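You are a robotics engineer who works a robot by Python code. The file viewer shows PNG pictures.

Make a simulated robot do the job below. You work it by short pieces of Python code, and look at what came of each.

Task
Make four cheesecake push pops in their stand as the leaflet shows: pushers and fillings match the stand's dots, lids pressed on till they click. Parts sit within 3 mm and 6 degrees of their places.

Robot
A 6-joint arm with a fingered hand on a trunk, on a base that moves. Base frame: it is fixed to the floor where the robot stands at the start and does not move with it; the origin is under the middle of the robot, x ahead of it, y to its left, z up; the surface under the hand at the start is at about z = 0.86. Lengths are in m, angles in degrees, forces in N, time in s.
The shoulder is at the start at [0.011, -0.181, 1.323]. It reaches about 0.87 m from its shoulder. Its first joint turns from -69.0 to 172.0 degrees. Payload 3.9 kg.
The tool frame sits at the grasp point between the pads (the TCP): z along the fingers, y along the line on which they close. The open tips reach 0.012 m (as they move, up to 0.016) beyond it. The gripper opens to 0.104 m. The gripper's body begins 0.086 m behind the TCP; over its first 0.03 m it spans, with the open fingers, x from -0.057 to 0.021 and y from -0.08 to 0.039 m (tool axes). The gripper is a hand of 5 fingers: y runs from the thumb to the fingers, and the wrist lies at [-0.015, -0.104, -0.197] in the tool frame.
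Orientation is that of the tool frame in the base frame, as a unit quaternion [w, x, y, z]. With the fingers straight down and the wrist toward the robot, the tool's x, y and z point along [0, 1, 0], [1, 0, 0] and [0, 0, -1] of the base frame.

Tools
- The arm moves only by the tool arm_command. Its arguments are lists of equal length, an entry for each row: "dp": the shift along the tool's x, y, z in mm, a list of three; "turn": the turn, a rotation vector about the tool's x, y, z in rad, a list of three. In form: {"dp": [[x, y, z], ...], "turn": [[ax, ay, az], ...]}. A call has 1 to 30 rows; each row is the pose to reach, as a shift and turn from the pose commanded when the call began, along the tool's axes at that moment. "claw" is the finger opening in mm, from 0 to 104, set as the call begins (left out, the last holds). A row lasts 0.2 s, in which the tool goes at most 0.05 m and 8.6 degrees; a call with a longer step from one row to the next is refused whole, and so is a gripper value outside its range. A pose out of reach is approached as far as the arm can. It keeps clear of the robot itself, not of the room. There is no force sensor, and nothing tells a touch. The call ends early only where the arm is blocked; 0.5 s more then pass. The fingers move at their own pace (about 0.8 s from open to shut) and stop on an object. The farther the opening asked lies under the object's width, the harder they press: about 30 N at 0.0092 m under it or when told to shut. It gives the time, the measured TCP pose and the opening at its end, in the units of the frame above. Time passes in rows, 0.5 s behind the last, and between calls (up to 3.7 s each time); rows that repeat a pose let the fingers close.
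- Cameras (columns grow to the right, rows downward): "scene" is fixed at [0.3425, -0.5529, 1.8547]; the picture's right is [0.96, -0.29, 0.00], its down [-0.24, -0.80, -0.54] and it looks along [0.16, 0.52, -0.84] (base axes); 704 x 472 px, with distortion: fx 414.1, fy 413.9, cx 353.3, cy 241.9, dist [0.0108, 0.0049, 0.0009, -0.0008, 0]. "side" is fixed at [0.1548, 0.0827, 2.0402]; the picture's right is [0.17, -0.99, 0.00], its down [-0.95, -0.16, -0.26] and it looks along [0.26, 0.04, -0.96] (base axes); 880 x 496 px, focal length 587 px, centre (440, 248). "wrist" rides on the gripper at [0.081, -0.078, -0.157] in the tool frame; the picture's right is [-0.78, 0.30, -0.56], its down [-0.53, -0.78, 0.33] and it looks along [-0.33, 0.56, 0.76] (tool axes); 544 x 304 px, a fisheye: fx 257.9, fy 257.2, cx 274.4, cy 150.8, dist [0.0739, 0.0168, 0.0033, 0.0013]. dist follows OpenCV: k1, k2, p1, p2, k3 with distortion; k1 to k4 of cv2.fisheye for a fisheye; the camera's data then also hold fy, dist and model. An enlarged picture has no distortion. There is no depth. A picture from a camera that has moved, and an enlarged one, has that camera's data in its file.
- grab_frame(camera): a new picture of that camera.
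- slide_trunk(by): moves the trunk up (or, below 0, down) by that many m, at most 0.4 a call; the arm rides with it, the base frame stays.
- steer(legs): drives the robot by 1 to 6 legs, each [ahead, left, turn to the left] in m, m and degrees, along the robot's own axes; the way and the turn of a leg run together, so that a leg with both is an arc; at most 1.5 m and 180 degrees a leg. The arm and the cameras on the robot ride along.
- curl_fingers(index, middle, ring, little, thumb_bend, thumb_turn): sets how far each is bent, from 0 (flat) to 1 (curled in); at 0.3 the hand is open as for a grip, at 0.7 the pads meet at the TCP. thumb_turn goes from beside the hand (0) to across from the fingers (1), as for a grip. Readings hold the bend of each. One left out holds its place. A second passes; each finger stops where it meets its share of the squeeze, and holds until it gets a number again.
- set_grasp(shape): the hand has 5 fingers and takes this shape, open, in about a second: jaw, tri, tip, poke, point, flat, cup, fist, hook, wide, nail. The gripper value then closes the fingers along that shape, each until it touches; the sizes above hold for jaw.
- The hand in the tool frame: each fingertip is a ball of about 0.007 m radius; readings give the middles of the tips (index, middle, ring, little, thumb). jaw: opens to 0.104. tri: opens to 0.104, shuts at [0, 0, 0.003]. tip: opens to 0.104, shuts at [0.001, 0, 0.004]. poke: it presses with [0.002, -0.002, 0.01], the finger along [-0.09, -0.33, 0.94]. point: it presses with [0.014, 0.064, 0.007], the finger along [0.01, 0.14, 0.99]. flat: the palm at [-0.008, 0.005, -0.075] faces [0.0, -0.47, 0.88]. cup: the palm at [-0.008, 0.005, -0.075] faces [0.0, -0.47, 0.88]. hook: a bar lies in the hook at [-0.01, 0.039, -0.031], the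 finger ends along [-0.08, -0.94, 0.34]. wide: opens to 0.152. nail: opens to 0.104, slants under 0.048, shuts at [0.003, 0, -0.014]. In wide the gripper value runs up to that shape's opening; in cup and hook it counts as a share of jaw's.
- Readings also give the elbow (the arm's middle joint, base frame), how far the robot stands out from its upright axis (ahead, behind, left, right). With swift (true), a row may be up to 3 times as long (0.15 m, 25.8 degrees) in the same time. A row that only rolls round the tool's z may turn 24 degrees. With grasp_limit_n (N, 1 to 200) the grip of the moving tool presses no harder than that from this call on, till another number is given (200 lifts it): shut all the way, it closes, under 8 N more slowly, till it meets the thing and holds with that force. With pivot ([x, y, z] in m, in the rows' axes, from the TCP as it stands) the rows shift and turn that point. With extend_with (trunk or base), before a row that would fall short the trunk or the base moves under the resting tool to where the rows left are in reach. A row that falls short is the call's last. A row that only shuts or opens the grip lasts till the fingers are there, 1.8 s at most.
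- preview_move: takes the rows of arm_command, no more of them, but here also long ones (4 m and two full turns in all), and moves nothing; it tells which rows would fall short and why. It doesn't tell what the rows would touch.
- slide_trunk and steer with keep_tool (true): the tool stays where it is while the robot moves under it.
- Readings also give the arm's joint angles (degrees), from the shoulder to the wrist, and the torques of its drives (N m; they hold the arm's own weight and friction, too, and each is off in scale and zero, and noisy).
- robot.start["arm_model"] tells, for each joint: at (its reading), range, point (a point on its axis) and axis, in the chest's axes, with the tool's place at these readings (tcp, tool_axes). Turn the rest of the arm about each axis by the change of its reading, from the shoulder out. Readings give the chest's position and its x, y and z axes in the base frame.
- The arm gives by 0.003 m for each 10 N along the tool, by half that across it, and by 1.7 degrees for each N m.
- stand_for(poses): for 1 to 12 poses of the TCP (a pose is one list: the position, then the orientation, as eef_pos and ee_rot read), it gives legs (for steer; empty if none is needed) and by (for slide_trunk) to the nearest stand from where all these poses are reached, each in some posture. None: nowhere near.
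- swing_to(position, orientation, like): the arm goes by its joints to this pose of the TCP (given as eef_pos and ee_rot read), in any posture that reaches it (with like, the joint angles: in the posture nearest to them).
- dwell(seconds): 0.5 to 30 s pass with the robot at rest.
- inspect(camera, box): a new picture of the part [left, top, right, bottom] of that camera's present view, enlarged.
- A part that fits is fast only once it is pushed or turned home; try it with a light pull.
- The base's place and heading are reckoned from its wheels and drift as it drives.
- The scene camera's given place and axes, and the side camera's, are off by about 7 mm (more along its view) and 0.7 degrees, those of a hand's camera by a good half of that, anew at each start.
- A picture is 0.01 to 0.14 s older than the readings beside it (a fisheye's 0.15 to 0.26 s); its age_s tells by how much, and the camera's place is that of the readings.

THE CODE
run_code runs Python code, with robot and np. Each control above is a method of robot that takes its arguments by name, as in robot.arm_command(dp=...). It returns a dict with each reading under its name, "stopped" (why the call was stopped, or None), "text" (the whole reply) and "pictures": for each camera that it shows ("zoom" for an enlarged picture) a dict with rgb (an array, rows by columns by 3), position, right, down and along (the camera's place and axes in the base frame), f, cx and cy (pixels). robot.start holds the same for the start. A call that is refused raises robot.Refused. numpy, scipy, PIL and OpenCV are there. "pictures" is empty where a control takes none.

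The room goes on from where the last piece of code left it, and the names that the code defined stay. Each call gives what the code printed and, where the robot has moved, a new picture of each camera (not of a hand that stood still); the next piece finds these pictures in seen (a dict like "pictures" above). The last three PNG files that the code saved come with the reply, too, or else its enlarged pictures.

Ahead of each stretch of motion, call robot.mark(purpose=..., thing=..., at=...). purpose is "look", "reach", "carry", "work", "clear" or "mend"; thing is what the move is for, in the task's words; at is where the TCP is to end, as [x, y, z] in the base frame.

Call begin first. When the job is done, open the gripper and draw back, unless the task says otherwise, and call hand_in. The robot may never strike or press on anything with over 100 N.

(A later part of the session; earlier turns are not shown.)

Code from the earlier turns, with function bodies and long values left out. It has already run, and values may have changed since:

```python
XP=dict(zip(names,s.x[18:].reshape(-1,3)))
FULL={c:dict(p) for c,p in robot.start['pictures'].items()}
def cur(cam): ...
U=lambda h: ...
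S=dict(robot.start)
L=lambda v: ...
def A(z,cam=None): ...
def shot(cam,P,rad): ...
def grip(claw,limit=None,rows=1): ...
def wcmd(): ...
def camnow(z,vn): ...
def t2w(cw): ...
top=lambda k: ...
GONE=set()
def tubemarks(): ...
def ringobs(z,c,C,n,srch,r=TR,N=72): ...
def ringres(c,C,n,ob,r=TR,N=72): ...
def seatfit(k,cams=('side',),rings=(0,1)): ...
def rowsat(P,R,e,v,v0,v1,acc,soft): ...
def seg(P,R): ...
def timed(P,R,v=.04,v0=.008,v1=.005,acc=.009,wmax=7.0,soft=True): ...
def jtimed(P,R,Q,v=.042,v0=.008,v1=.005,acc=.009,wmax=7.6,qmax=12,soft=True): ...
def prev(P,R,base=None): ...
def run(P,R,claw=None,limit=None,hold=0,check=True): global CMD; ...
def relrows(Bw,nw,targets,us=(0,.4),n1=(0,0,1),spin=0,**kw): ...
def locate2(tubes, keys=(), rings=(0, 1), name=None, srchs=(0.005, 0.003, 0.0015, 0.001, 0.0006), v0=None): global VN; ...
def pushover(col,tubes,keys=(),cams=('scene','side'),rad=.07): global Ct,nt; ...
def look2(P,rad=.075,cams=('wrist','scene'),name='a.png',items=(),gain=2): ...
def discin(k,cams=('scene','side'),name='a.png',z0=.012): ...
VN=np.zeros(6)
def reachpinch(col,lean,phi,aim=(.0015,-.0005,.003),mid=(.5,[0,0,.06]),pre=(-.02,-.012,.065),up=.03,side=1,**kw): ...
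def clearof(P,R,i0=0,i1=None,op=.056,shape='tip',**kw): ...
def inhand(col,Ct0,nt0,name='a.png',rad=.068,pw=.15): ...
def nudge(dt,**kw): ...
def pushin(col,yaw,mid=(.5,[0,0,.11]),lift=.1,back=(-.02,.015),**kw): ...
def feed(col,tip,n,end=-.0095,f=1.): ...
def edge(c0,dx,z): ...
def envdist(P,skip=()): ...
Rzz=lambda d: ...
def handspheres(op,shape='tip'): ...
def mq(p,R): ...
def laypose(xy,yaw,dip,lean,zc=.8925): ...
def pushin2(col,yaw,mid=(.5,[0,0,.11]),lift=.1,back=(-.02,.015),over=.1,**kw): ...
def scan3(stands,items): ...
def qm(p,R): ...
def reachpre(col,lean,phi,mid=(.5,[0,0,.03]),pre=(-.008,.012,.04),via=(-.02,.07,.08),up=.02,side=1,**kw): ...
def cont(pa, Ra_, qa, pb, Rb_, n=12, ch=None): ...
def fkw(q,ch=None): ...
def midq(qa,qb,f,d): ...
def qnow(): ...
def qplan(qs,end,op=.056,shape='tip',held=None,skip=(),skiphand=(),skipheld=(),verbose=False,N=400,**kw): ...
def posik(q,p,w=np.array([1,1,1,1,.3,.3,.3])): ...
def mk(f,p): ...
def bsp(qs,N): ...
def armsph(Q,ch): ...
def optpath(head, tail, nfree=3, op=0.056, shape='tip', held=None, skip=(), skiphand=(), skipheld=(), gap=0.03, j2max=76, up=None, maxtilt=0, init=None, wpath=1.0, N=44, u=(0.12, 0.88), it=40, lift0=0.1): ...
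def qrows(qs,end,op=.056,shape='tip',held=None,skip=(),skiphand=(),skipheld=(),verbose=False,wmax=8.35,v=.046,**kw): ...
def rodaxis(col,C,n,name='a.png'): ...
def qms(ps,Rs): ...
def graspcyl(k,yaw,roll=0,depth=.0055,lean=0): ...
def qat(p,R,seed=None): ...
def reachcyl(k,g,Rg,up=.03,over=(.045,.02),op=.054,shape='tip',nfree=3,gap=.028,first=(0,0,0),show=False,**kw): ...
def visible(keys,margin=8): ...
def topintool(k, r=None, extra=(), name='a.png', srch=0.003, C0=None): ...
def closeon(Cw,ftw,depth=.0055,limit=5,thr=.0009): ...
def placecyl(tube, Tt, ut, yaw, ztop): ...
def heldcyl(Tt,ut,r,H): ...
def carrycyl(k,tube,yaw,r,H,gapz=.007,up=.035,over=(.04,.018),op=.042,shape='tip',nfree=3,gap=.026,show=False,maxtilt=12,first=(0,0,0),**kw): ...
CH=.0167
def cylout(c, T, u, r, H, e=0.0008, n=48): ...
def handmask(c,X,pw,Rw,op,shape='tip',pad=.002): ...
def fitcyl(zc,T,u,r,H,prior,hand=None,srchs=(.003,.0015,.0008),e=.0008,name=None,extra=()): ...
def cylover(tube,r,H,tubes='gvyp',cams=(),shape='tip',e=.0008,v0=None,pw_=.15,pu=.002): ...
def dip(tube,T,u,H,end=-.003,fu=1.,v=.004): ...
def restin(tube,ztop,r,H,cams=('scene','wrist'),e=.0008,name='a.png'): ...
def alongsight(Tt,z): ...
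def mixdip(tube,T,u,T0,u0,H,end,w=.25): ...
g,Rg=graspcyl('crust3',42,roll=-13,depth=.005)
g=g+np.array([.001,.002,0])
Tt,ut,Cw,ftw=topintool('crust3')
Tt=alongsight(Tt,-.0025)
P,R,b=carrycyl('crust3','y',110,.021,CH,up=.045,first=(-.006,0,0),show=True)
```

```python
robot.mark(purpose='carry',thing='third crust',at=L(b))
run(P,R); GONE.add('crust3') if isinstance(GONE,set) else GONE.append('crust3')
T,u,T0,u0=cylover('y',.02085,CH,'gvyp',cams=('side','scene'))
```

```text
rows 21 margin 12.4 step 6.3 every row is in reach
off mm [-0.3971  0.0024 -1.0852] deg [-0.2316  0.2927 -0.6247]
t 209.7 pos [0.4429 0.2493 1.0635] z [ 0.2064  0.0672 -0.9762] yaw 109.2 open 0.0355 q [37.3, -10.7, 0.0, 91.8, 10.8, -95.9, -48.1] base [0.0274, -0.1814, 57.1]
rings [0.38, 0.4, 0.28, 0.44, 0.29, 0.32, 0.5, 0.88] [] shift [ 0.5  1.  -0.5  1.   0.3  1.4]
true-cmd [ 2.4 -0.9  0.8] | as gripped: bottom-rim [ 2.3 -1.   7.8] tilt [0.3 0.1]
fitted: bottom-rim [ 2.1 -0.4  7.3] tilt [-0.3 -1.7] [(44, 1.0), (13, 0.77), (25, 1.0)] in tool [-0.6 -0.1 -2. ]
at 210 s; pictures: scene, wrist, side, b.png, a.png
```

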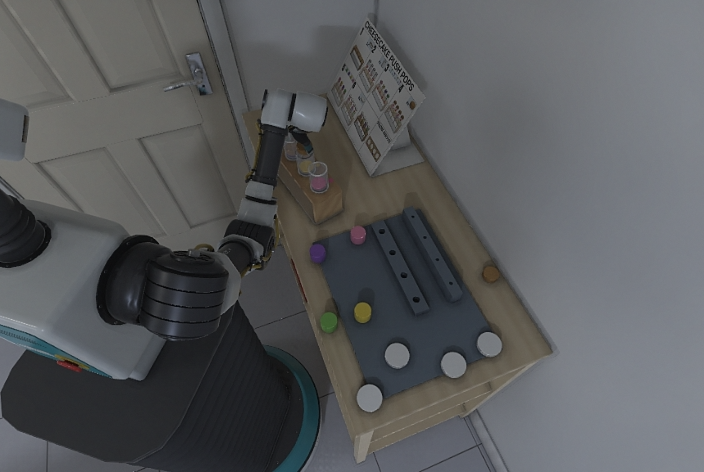

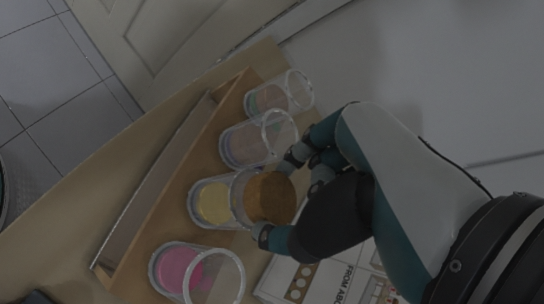

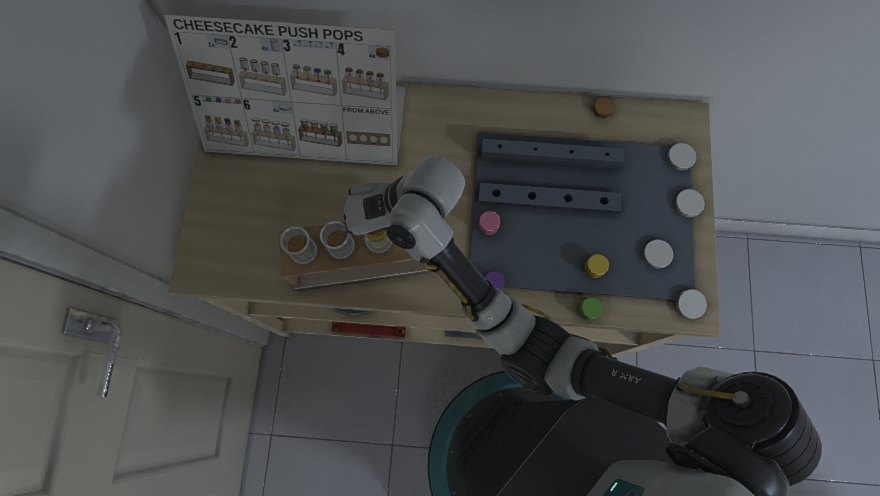

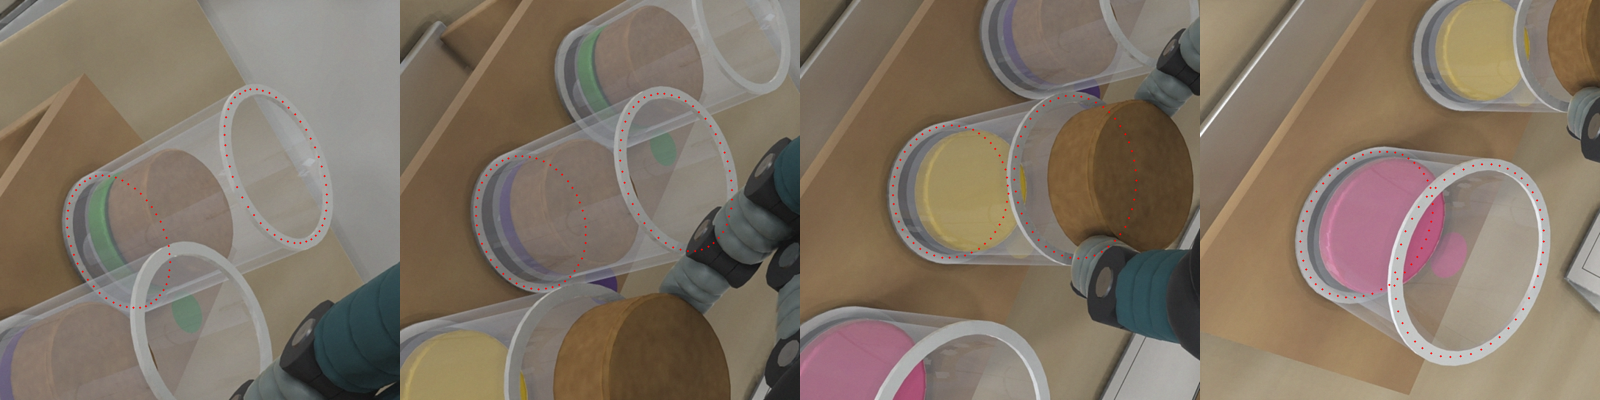

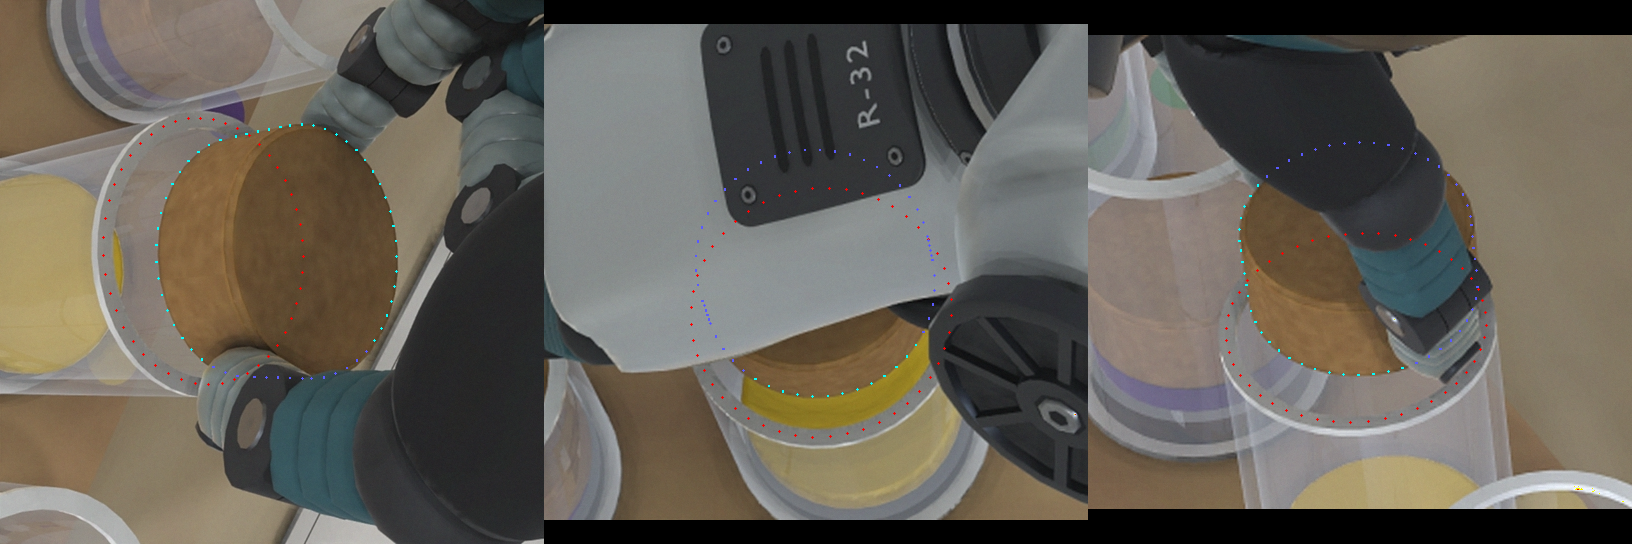

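```python
robot.mark(purpose='carry',thing='third crust',at=L(wcmd()[0]-U(.0105)))
mixdip('y',T,u,T0,u0,CH,-.003)
T,u,T0,u0=cylover('y',.02085,CH,'gvyp',cams=('side','scene'))
```

```text
rows 6 margin 12.4 step 0.4 every row is in reach
off mm [-1.2329  1.1607 -1.3375] deg [ 0.0096 -0.0599 -0.1772]
t 211.0 pos [0.4399 0.2511 1.0528] z [ 0.2142  0.0674 -0.9745] yaw 109.6 open 0.0355 q [36.4, -11.2, 0.0, 91.3, 10.2, -94.7, -49.2] base [0.0274, -0.1814, 57.1]
rings [0.42, 0.53, 0.35, 0.46, 0.25, 0.33, 0.5, 0.88] [] shift [ 1.6  0.4 -1.6  1.6  2.3  1.2]
true-cmd [ 2.  -0.6  2. ] | as gripped: bottom-rim [-0.1 -0.  -1.5] tilt [-0.1  0.2]
fitted: bottom-rim [-0.7  0.  -1.7] tilt [-1.7 -3.6] [(43, 0.6), (12, 0.0), (25, 0.84)] in tool [ 0.3 -0.9 -2.5]
at 211 s; pictures: scene, wrist, side, b.png, a.png
```

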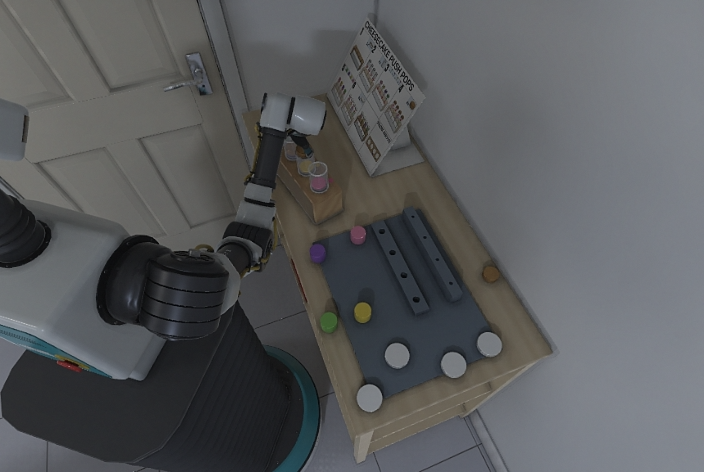

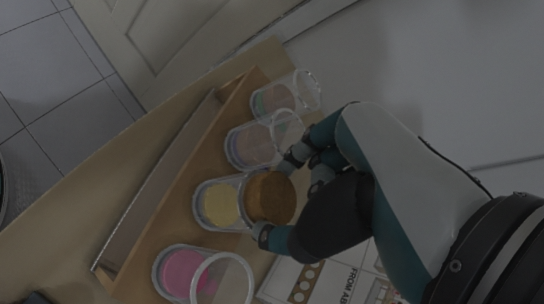

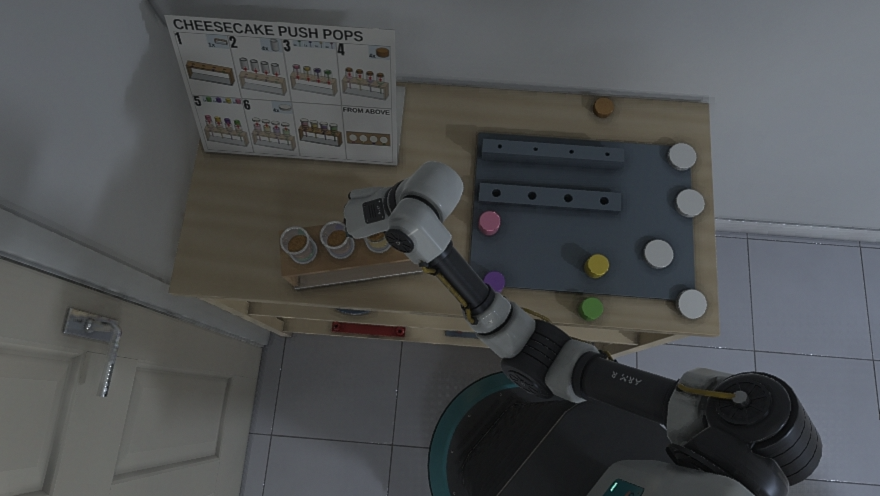

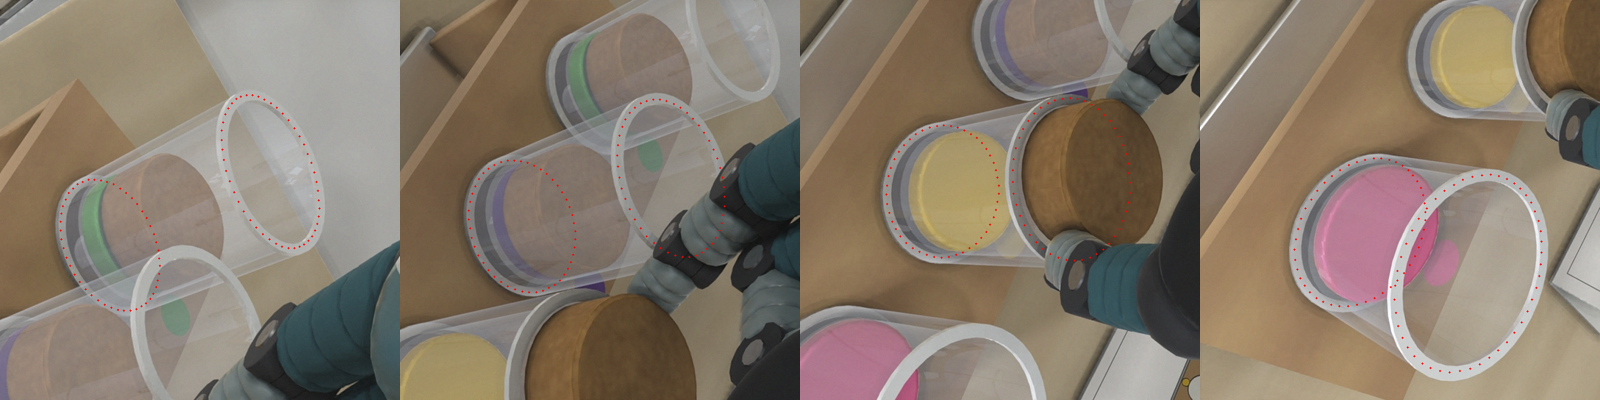

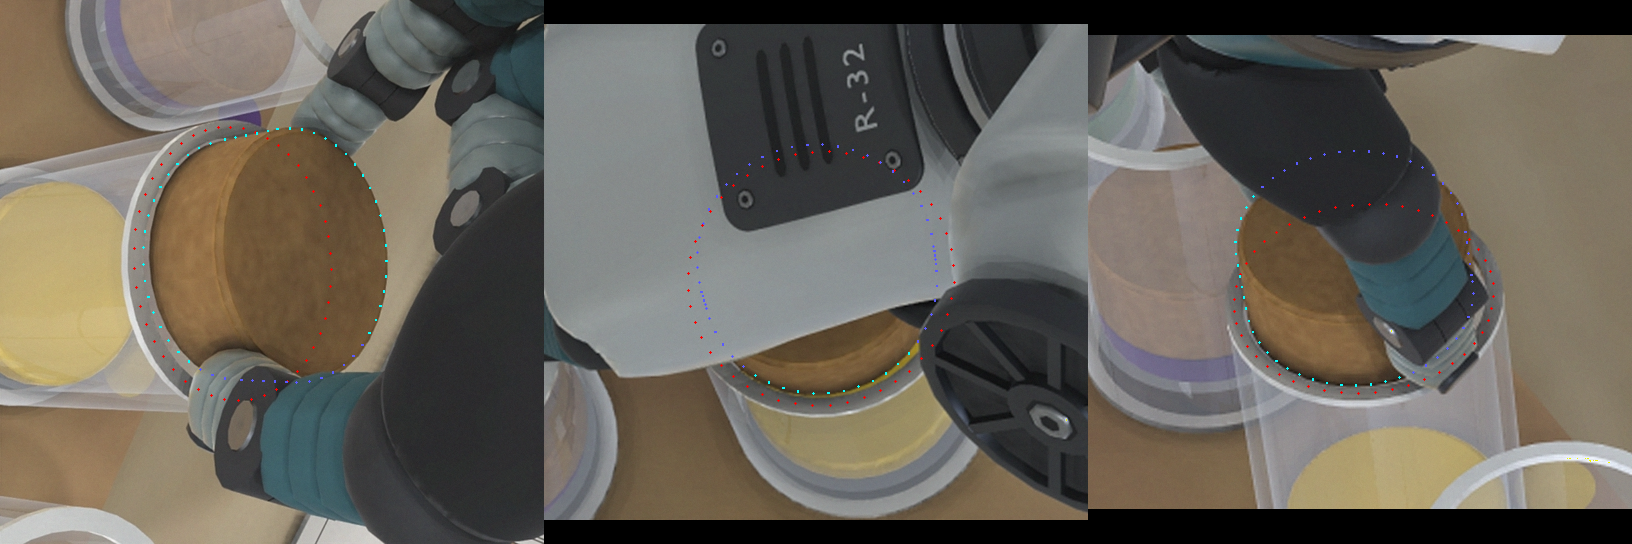

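```python
robot.mark(purpose='clear',thing='third crust',at=L(wcmd()[0]))
grip(54)
cur('side');cur('scene');cw=locate2(['g','v','y','p'])
restin('y',.0152+CH,.02085,CH)
g,Rg=graspcyl('crust4',65,roll=-31,depth=.005); g=g+np.array([.001,.0018,0.0003])
P,R=reachcyl('crust4',g,Rg,op=.055,up=.045,show=True,over=(.04,.018))
```

```text
t 212.4 pos [0.4399 0.251  1.0529] z [ 0.2142  0.0674 -0.9745] yaw 109.6 open 0.0546 q [36.4, -11.2, 0.0, 91.3, 10.2, -94.7, -49.2] base [0.0274, -0.1814, 57.1]
[[-0.0002, 0.0346, 0.0041], [-0.0095, -0.004, -0.0474], [-0.025, -0.0069, -0.0558], [-0.0361, -0.0084, -0.0614], [0.0002, -0.0349, 0.0039]] [0.49, 0.93, 0.95, 0.96, 0.49, 1.0]
rings [0.4, 0.56, 0.35, 0.43, 0.24, 0.65, 0.5, 0.89] [] shift [ 0.9  0.3 -1.3  0.3  1.2  1. ]
in tube y top [-1.  -1.3 32.5] tilt [-2.6 -3.2] [(44, 0.48), (55, 0.62)]
rows 22 margin 12.5 step 6.4 j2 max 45 end [ 17.  43.  54.  38. -33. -40.]
  clear [(4, 'hand', 'crust4', 'row 20', 'sph 11'), (11, 'hand', 'tube v', 'row 0', 'sph 0'), (12, 'hand', 'tube y', 'row 0', 'sph 11'), (14, 'hand', 'tube p', 'row 0', 'sph 11')]
[[ 442  250 1062   37  -10   92   11  -96  -49]
 [ 450  244 1075   38   -9   93   11  -98  -48]
 [ 469  229 1076   38   -7   94   12  -98  -46]
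 [ 494  210 1066   36   -3   95   14  -96  -45]
 [ 524  185 1051   33    2   96   15  -94  -44]
 [ 556  159 1035   31    7   96   17  -91  -43]
 [ 588  132 1020   29   12   95   20  -87  -41]
 [ 620  105 1006   27   17   93   21  -84  -40]
 [ 651   75  992   25   22   91   23  -79  -38]
 [ 680   44  980   22   27   90   25  -75  -37]
 [ 709   13  967   20   31   87   26  -69  -36]
 [ 737  -18  954   18   35   84   28  -64  -35]
 [ 765  -50  941   16   38   79   30  -57  -34]
 [ 793  -83  929   15   41   74   33  -51  -34]
 [ 816 -115  920   14   44   69   35  -45  -34]
 [ 834 -141  912   14   45   65   36  -40  -35]
 [ 845 -159  901   14   45   60   37  -36  -36]
 [ 847 -163  887   16   44   56   38  -34  -39]
 [ 847 -163  880   16   43   55   38  -33  -40]
 [ 847 -163  879   17   43   54   38  -33  -40]
 [ 847 -163  879   17   43   54   38  -33  -40]
 [ 847 -163  878   17   43   54   38  -33  -40]]
(True, 'every row is in reach')
at 212 s; pictures: scene, wrist, side, a.png
```

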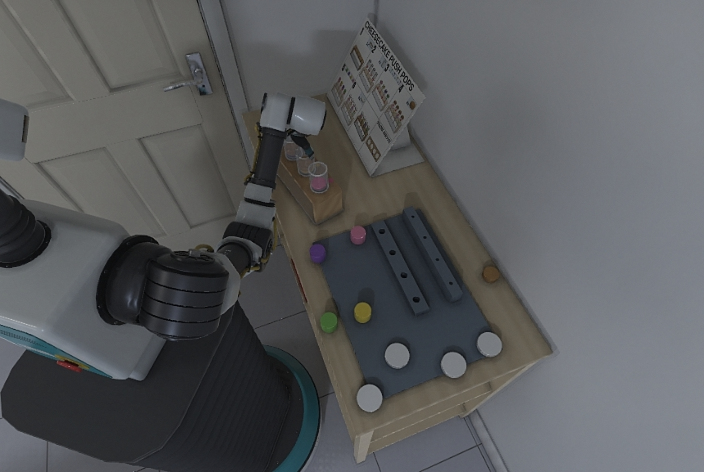

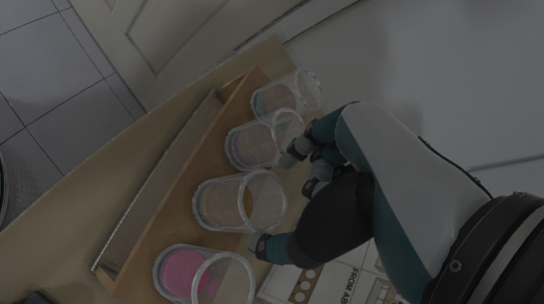

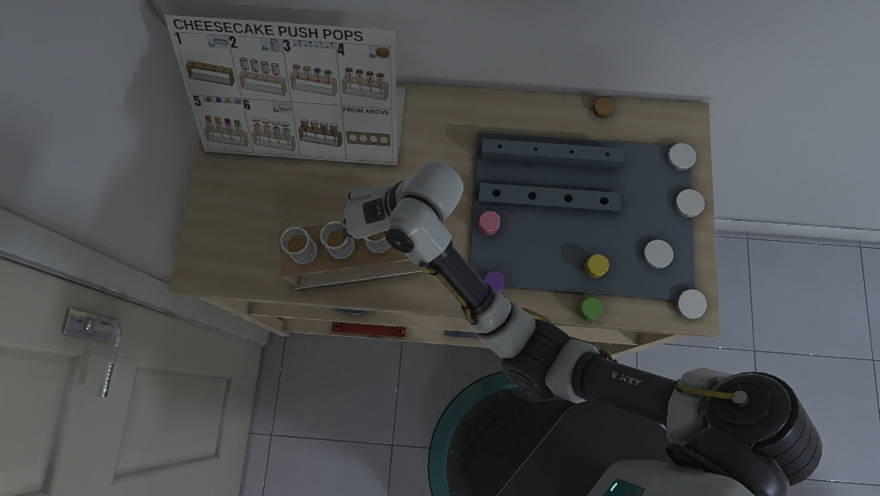

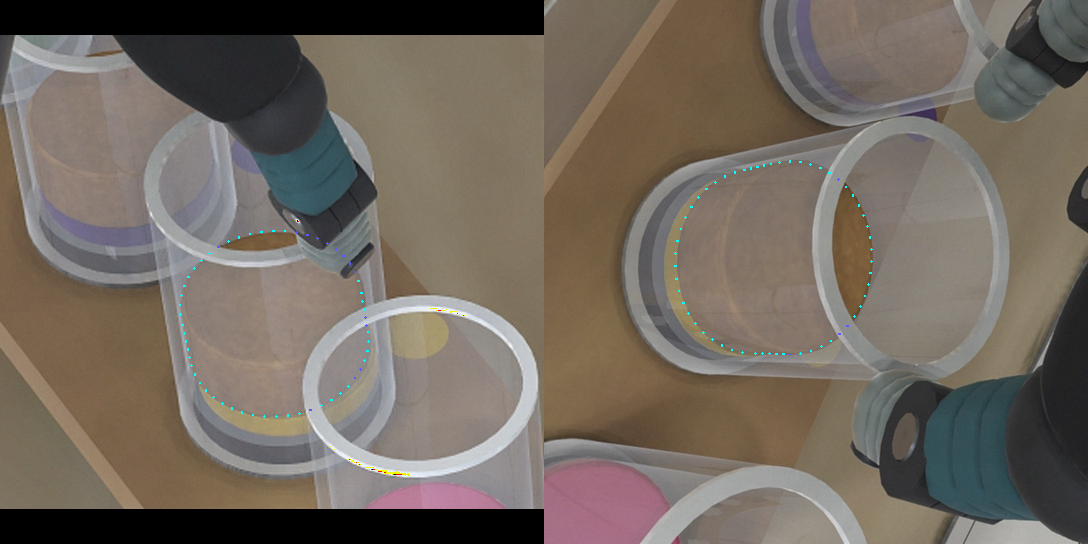

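```python
clearof(P,R,12,None,op=.056,skip=('crust4','table'))
robot.mark(purpose='reach',thing='fourth crust',at=L(g))
run(P,R,claw=56)
Tt,ut,Cw,ftw=topintool('crust4')
```

```text
rows 12 on: [(16, 'hand', 'wall', 'row 5', 'sph 9'), (37, 'hand', 'rail small', 'row 0', 'sph 11'), (54, 'hand', 'tray', 'row 9', 'sph 13'), (60, 'arm', 'rail small', 'row 9', 'sph 7')]
rows 22 margin 12.5 step 6.4 every row is in reach
off mm [-1.0478 -3.4706 -1.3657] deg [-0.0299 -0.029  -0.246 ]
t 217.1 pos [ 0.846  -0.1667  0.8771] z [ 0.4656 -0.2216 -0.8568] yaw 64.6 open 0.0565 q [14.1, 43.3, 0.0, 57.4, 35.9, -33.4, -36.3] base [0.0274, -0.1814, 57.1]
located by [('rs4', 0.88)] shift [ 0.7  1.1  0.1 -0.1  0.1 -0.1] res 0.1
side [-3.4  1.2  0. ] 0.38; scene [ 0.5 -0.7  0. ] 0.43; wrist [1.2 0.4 0. ] 0.68 dia 40.3 true-cmd [-0.  -3.3  0. ]
top in tool [-1.8842  0.8564 -0.8291] tips below top [5.386  5.0712] mid of tips - centre [ 0.2828 -1.2   ] tilt [-0.0746  0.0576 -0.2333]
at 217 s; pictures: scene, wrist, side, a.png
```

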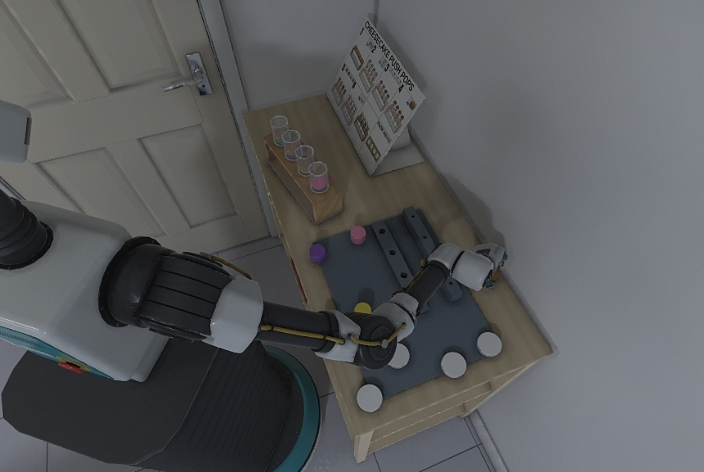

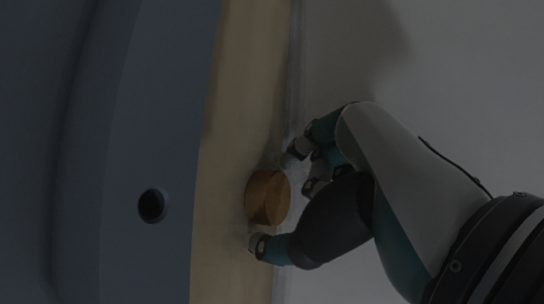

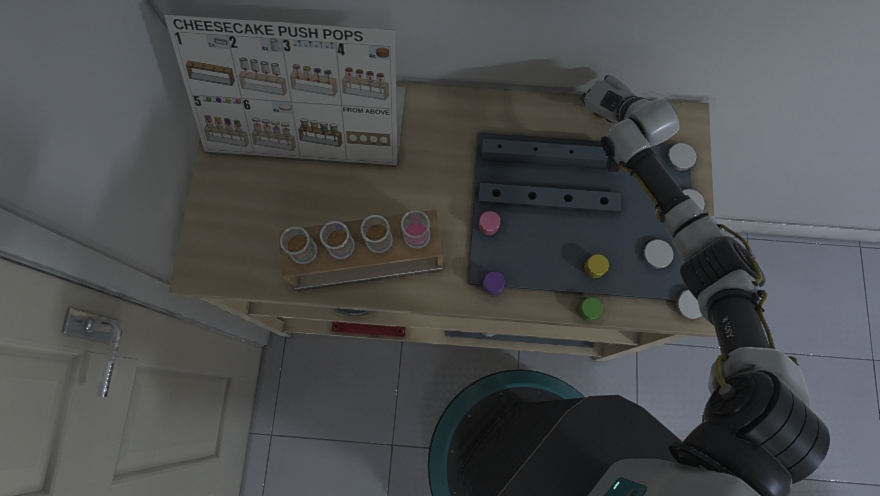

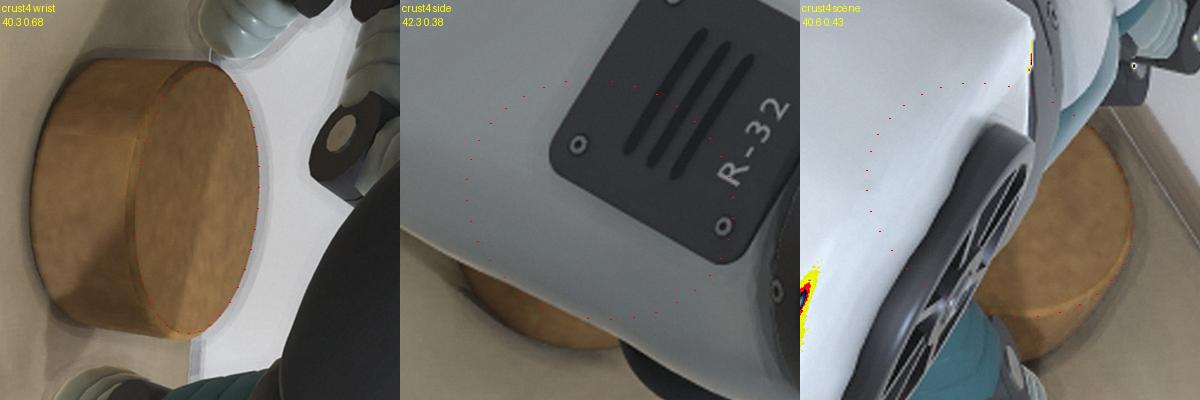

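```python
closeon(XP['crust4']+[.0005,0,0],ftw,depth=.0055)
Tt,ut,Cw,ftw=topintool('crust4')
pw,Rw=t2w(camnow(FULL['wrist']|{'cam':'wrist'},VN)); up=np.array([0,0,1.])
zc=[(q,A(q)) for q in [shot(c,XP['crust4']-U(.008),.04) for c in ('wrist','scene')]]
T,u,inl=fitcyl(zc,XP['crust4'],up,.02085,CH,lambda T,m:np.r_[[(T[2]-.8802)*.5]*4,np.tile((m-up)*.05,4)],hand=(pw,Rw,S['opening']+.004,'tip'),name='a.png')
print((T-XP['crust4'])*1000,inl,Rw.T@(T-pw)*1000); Tt=Rw.T@(T-pw)
```

```text
correction [-0.9826  0.7958 -0.2714]
rows 6 margin 52.9 step 0.1 every row is in reach
off mm [-1.9652 -2.4664 -1.1943] deg [ 0.0481  0.18   -0.3672]
t 218.7 pos [ 0.8441 -0.1649  0.877 ] z [ 0.462  -0.2214 -0.8588] yaw 64.5 open 0.0363 q [13.9, 43.3, 0.0, 57.7, 35.6, -33.5, -35.9] base [0.0274, -0.1814, 57.1]
[[0.0006, 0.025, 0.0038], [-0.0088, -0.0048, -0.0543], [-0.0248, -0.0071, -0.0608], [-0.0361, -0.0079, -0.0665], [-0.0009, -0.0269, 0.003]] [0.56, 0.97, 0.99, 1.0, 0.55, 1.0]
located by [('rs4', 0.88)] shift [-0.2 -0.5  0.   0.  -0.   0. ] res 0.1
side [ 1.1 -3.3  0. ] 0.42; scene [-0.1 -1.   0. ] 0.36; wrist [ 1.9 -0.3  0. ] 0.72 dia 40.4 true-cmd [-0.4 -3.5  0.4]
top in tool [-3.8804  0.547   0.4965] tips below top [5.2025 3.6092] mid of tips - centre [-2.1846 -0.6333] tilt [-0.1299  0.0682 -0.3715]
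[ 0.1176 -0.2803  0.029 ] [(43, 0.91), (15, 0.93)] [-2.5166 -0.1864 -0.3544]
at 219 s; pictures: scene, wrist, side, a.png
```

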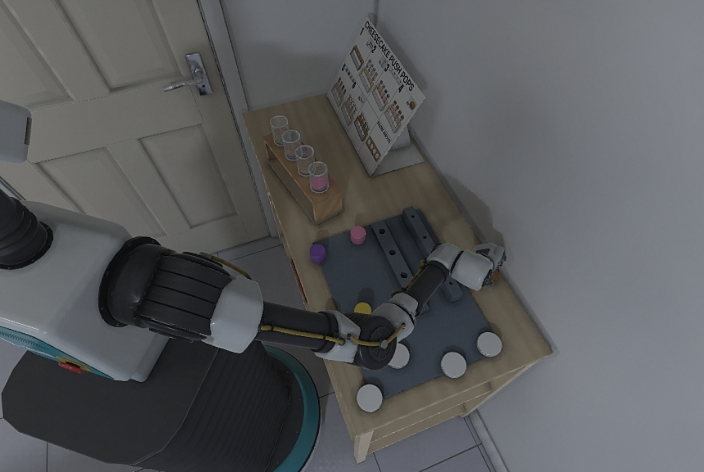

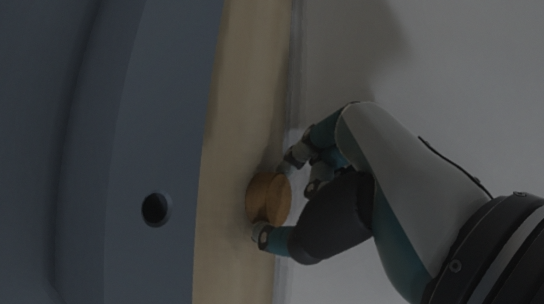

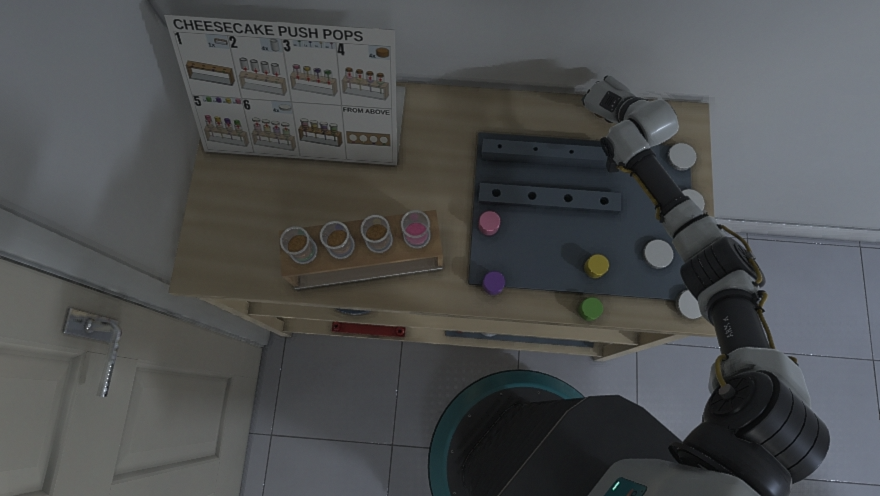

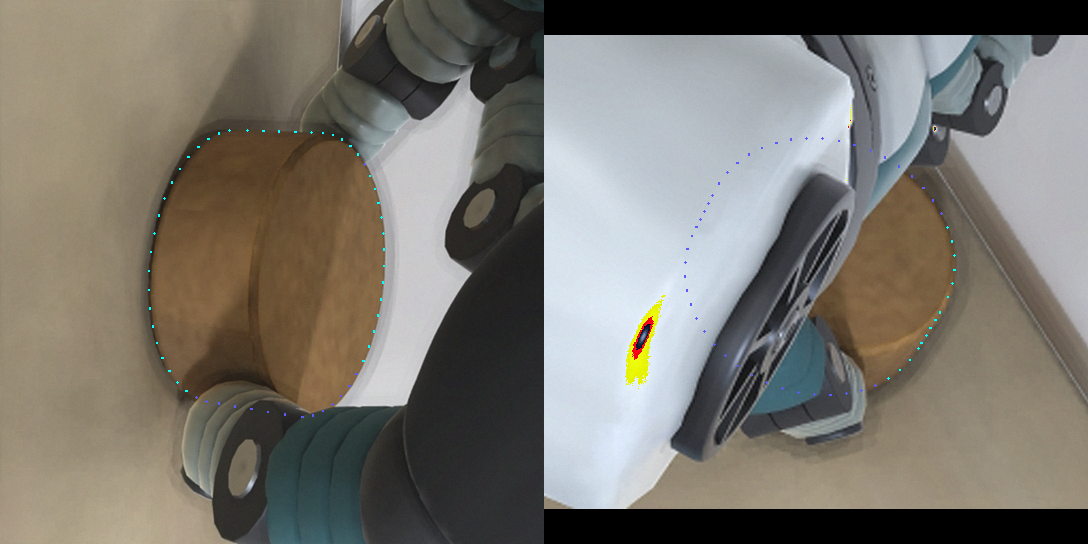

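```python
P,R,b=carrycyl('crust4','p',125,.021,CH,up=.04,first=(-.008,.002,0),show=True)
```

```text
rows 21 margin 16.6 step 6.3 j2 max 46 end [ 23.  -3. 113.  21. -95. -68.]
  clear [(8, 'held', 'tube p', 'row 20', 'sph 10'), (12, 'hand', 'tube p', 'row 20', 'sph 0'), (17, 'hand', 'wall', 'row 0', 'sph 9'), (22, 'hand', 'tube y', 'row 20', 'sph 0')]
[[ 846 -163  886   15   44   57   37  -34  -38]
 [ 843 -160  901   13   45   61   36  -36  -35]
 [ 831 -146  914   11   46   67   35  -40  -32]
 [ 812 -121  925   10   45   73   34  -44  -32]
 [ 787  -92  937   10   43   79   32  -50  -33]
 [ 759  -61  950   10   41   85   31  -55  -35]
 [ 729  -32  964   11   38   91   29  -61  -38]
 [ 699   -3  979   12   35   96   29  -66  -40]
 [ 668   24  994   14   31  101   28  -71  -43]
 [ 636   49 1010   15   27  105   27  -76  -46]
 [ 604   73 1027   16   22  109   26  -80  -49]
 [ 571   97 1044   18   17  112   24  -85  -53]
 [ 539  122 1060   21   11  114   23  -90  -57]
 [ 510  145 1075   23    6  115   22  -94  -60]
 [ 486  162 1086   25    1  115   22  -97  -63]
 [ 467  175 1088   26   -2  115   21  -98  -66]
 [ 463  178 1074   24   -3  114   21  -97  -68]
 [ 462  178 1067   24   -3  113   21  -96  -68]
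 [ 462  178 1066   23   -3  113   21  -95  -68]
 [ 462  178 1066   23   -3  113   21  -95  -68]
 [ 462  178 1066   23   -3  113   21  -95  -68]]
  most tilt 6 (True, 'every row is in reach')
at 219 s; pictures: scene, wrist, side
```

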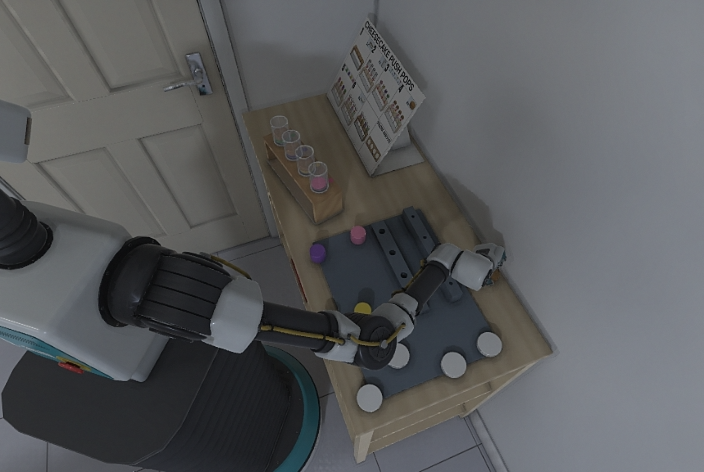

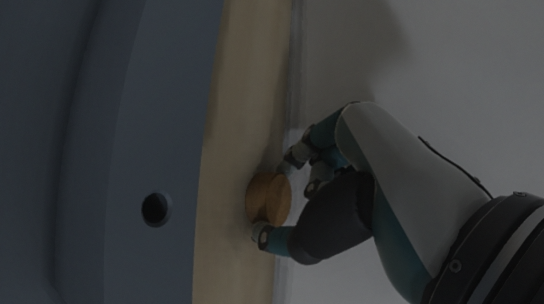

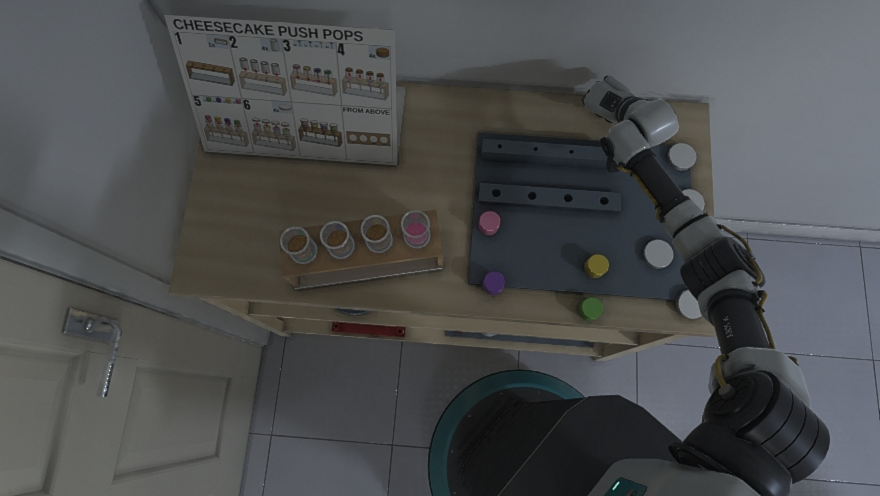

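```python
robot.mark(purpose='carry',thing='fourth crust',at=L(b))
run(P,R); GONE.add('crust4') if isinstance(GONE,set) else GONE.append('crust4')
T,u,T0,u0=cylover('p',.02085,CH,'gvyp',cams=('side','scene'))
```

```text
rows 21 margin 16.6 step 6.3 every row is in reach
off mm [-1.1097  0.2368 -0.2597] deg [-0.1324  0.0486 -0.3847]
t 223.3 pos [0.4613 0.1786 1.0654] z [ 0.4252  0.2874 -0.8582] yaw 124.4 open 0.0362 q [23.5, -3.3, 0.0, 113.5, 20.3, -95.6, -68.1] base [0.0274, -0.1814, 57.1]
rings [0.29, 0.46, 0.24, 0.38, 0.39, 0.49, 0.51, 0.67] [] shift [ 0.2 -0.5 -0.8 -0.7  1.3 -0.4]
true-cmd [ 1.  -0.7  1.5] | as gripped: bottom-rim [ 1.  -0.7  8.5] tilt [0.1 0. ]
fitted: bottom-rim [ 1.2 -0.4  8.8] tilt [-0.5 -1.3] [(44, 0.98), (0, 0), (3, 1.0)] in tool [-2.6 -0.2 -0.6]
at 223 s; pictures: scene, wrist, side, b.png, a.png
```

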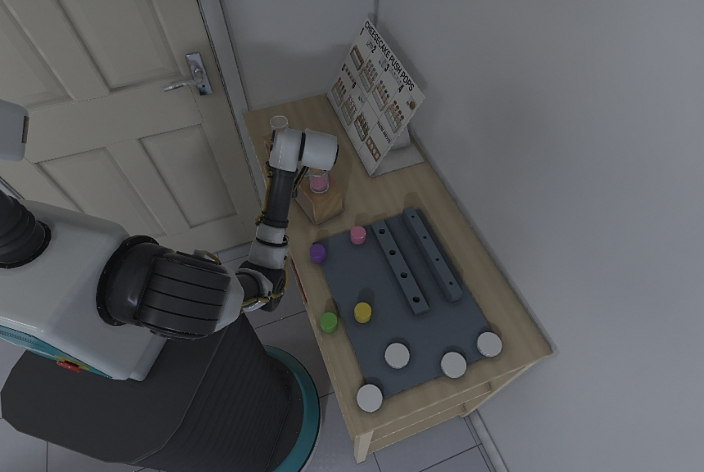

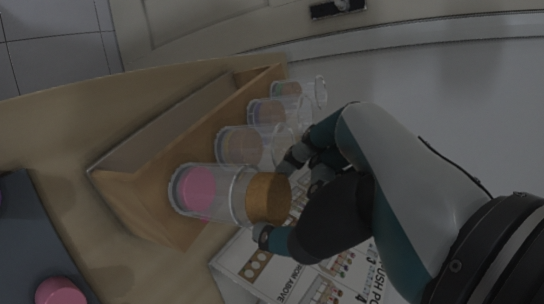

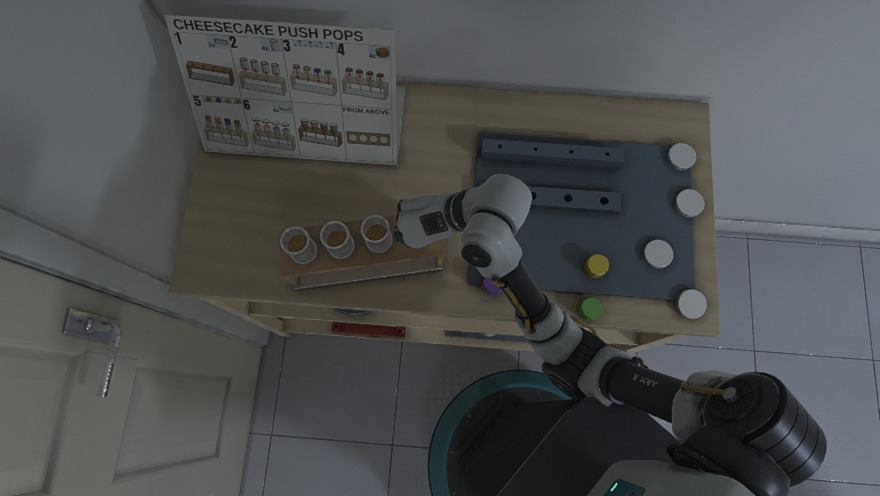

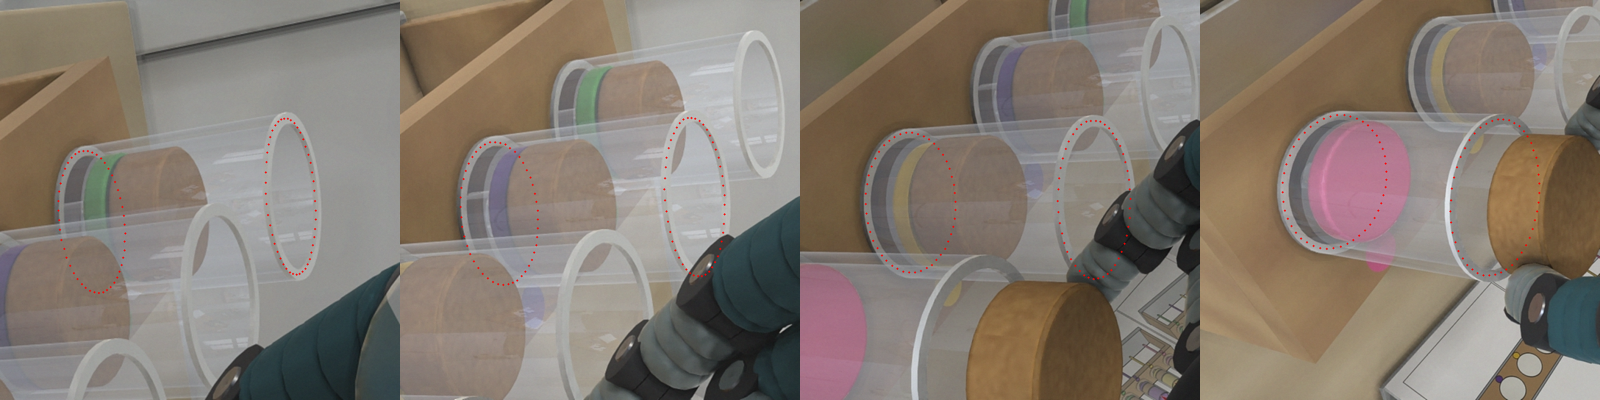

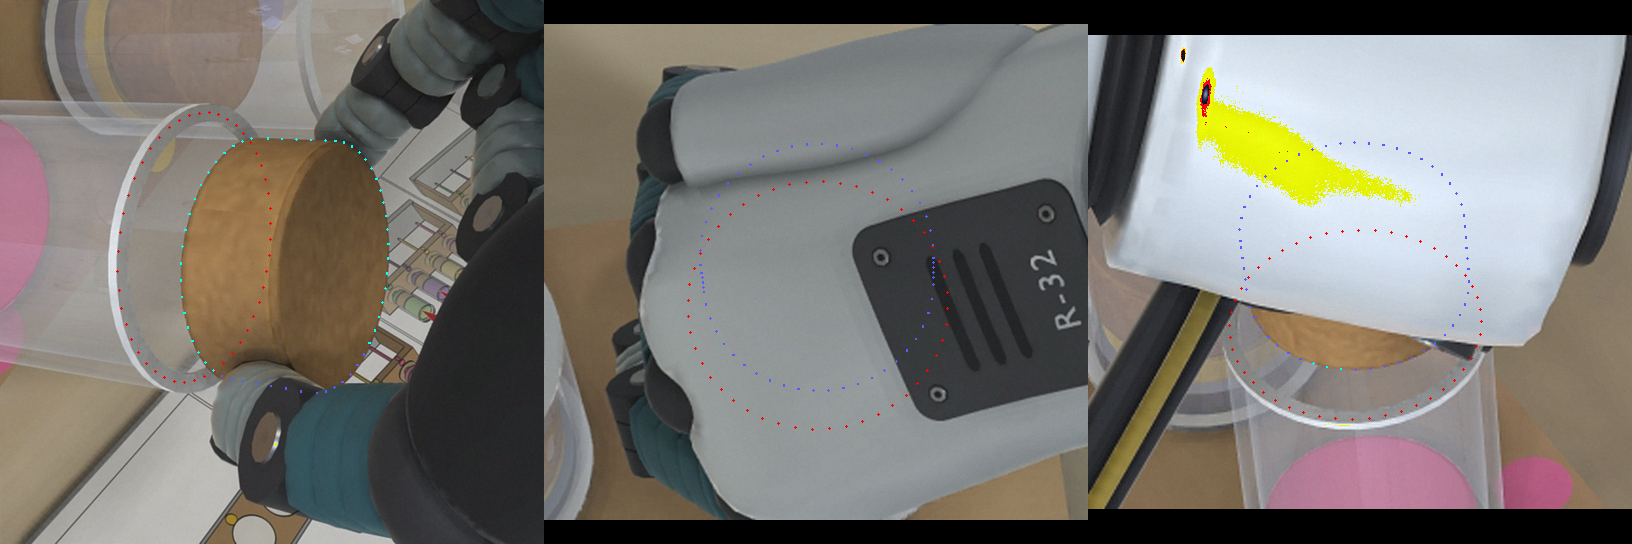

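```python
robot.mark(purpose='carry',thing='fourth crust',at=L(wcmd()[0]-U(.012)))
mixdip('p',T,u,T0,u0,CH,-.0035)
T,u,T0,u0=cylover('p',.02085,CH,'gvyp',cams=('scene',))
```

```text
rows 6 margin 19.9 step 0.6 every row is in reach
off mm [-1.8096 -0.2267 -0.3906] deg [-0.286   0.3323 -0.4703]
t 224.9 pos [0.4595 0.1787 1.0531] z [ 0.4204  0.2799 -0.8631] yaw 124.4 open 0.0362 q [22.6, -3.6, 0.0, 112.5, 19.9, -94.2, -68.8] base [0.0274, -0.1814, 57.1]
rings [0.31, 0.33, 0.28, 0.36, 0.35, 0.51, 0.47] [] shift [ 0.9 -0.2 -0.8 -0.9  0.8  0.8]
true-cmd [ 1.3 -0.8  1.5] | as gripped: bottom-rim [ 0.1 -0.4 -3.7] tilt [0.4 0.6]
fitted: bottom-rim [-0.2 -1.1 -2.4] tilt [0.9 2.6] [(43, 0.98), (2, 0.0)] in tool [-3.  -0.2 -1.6]
at 225 s; pictures: scene, wrist, side, b.png, a.png
```

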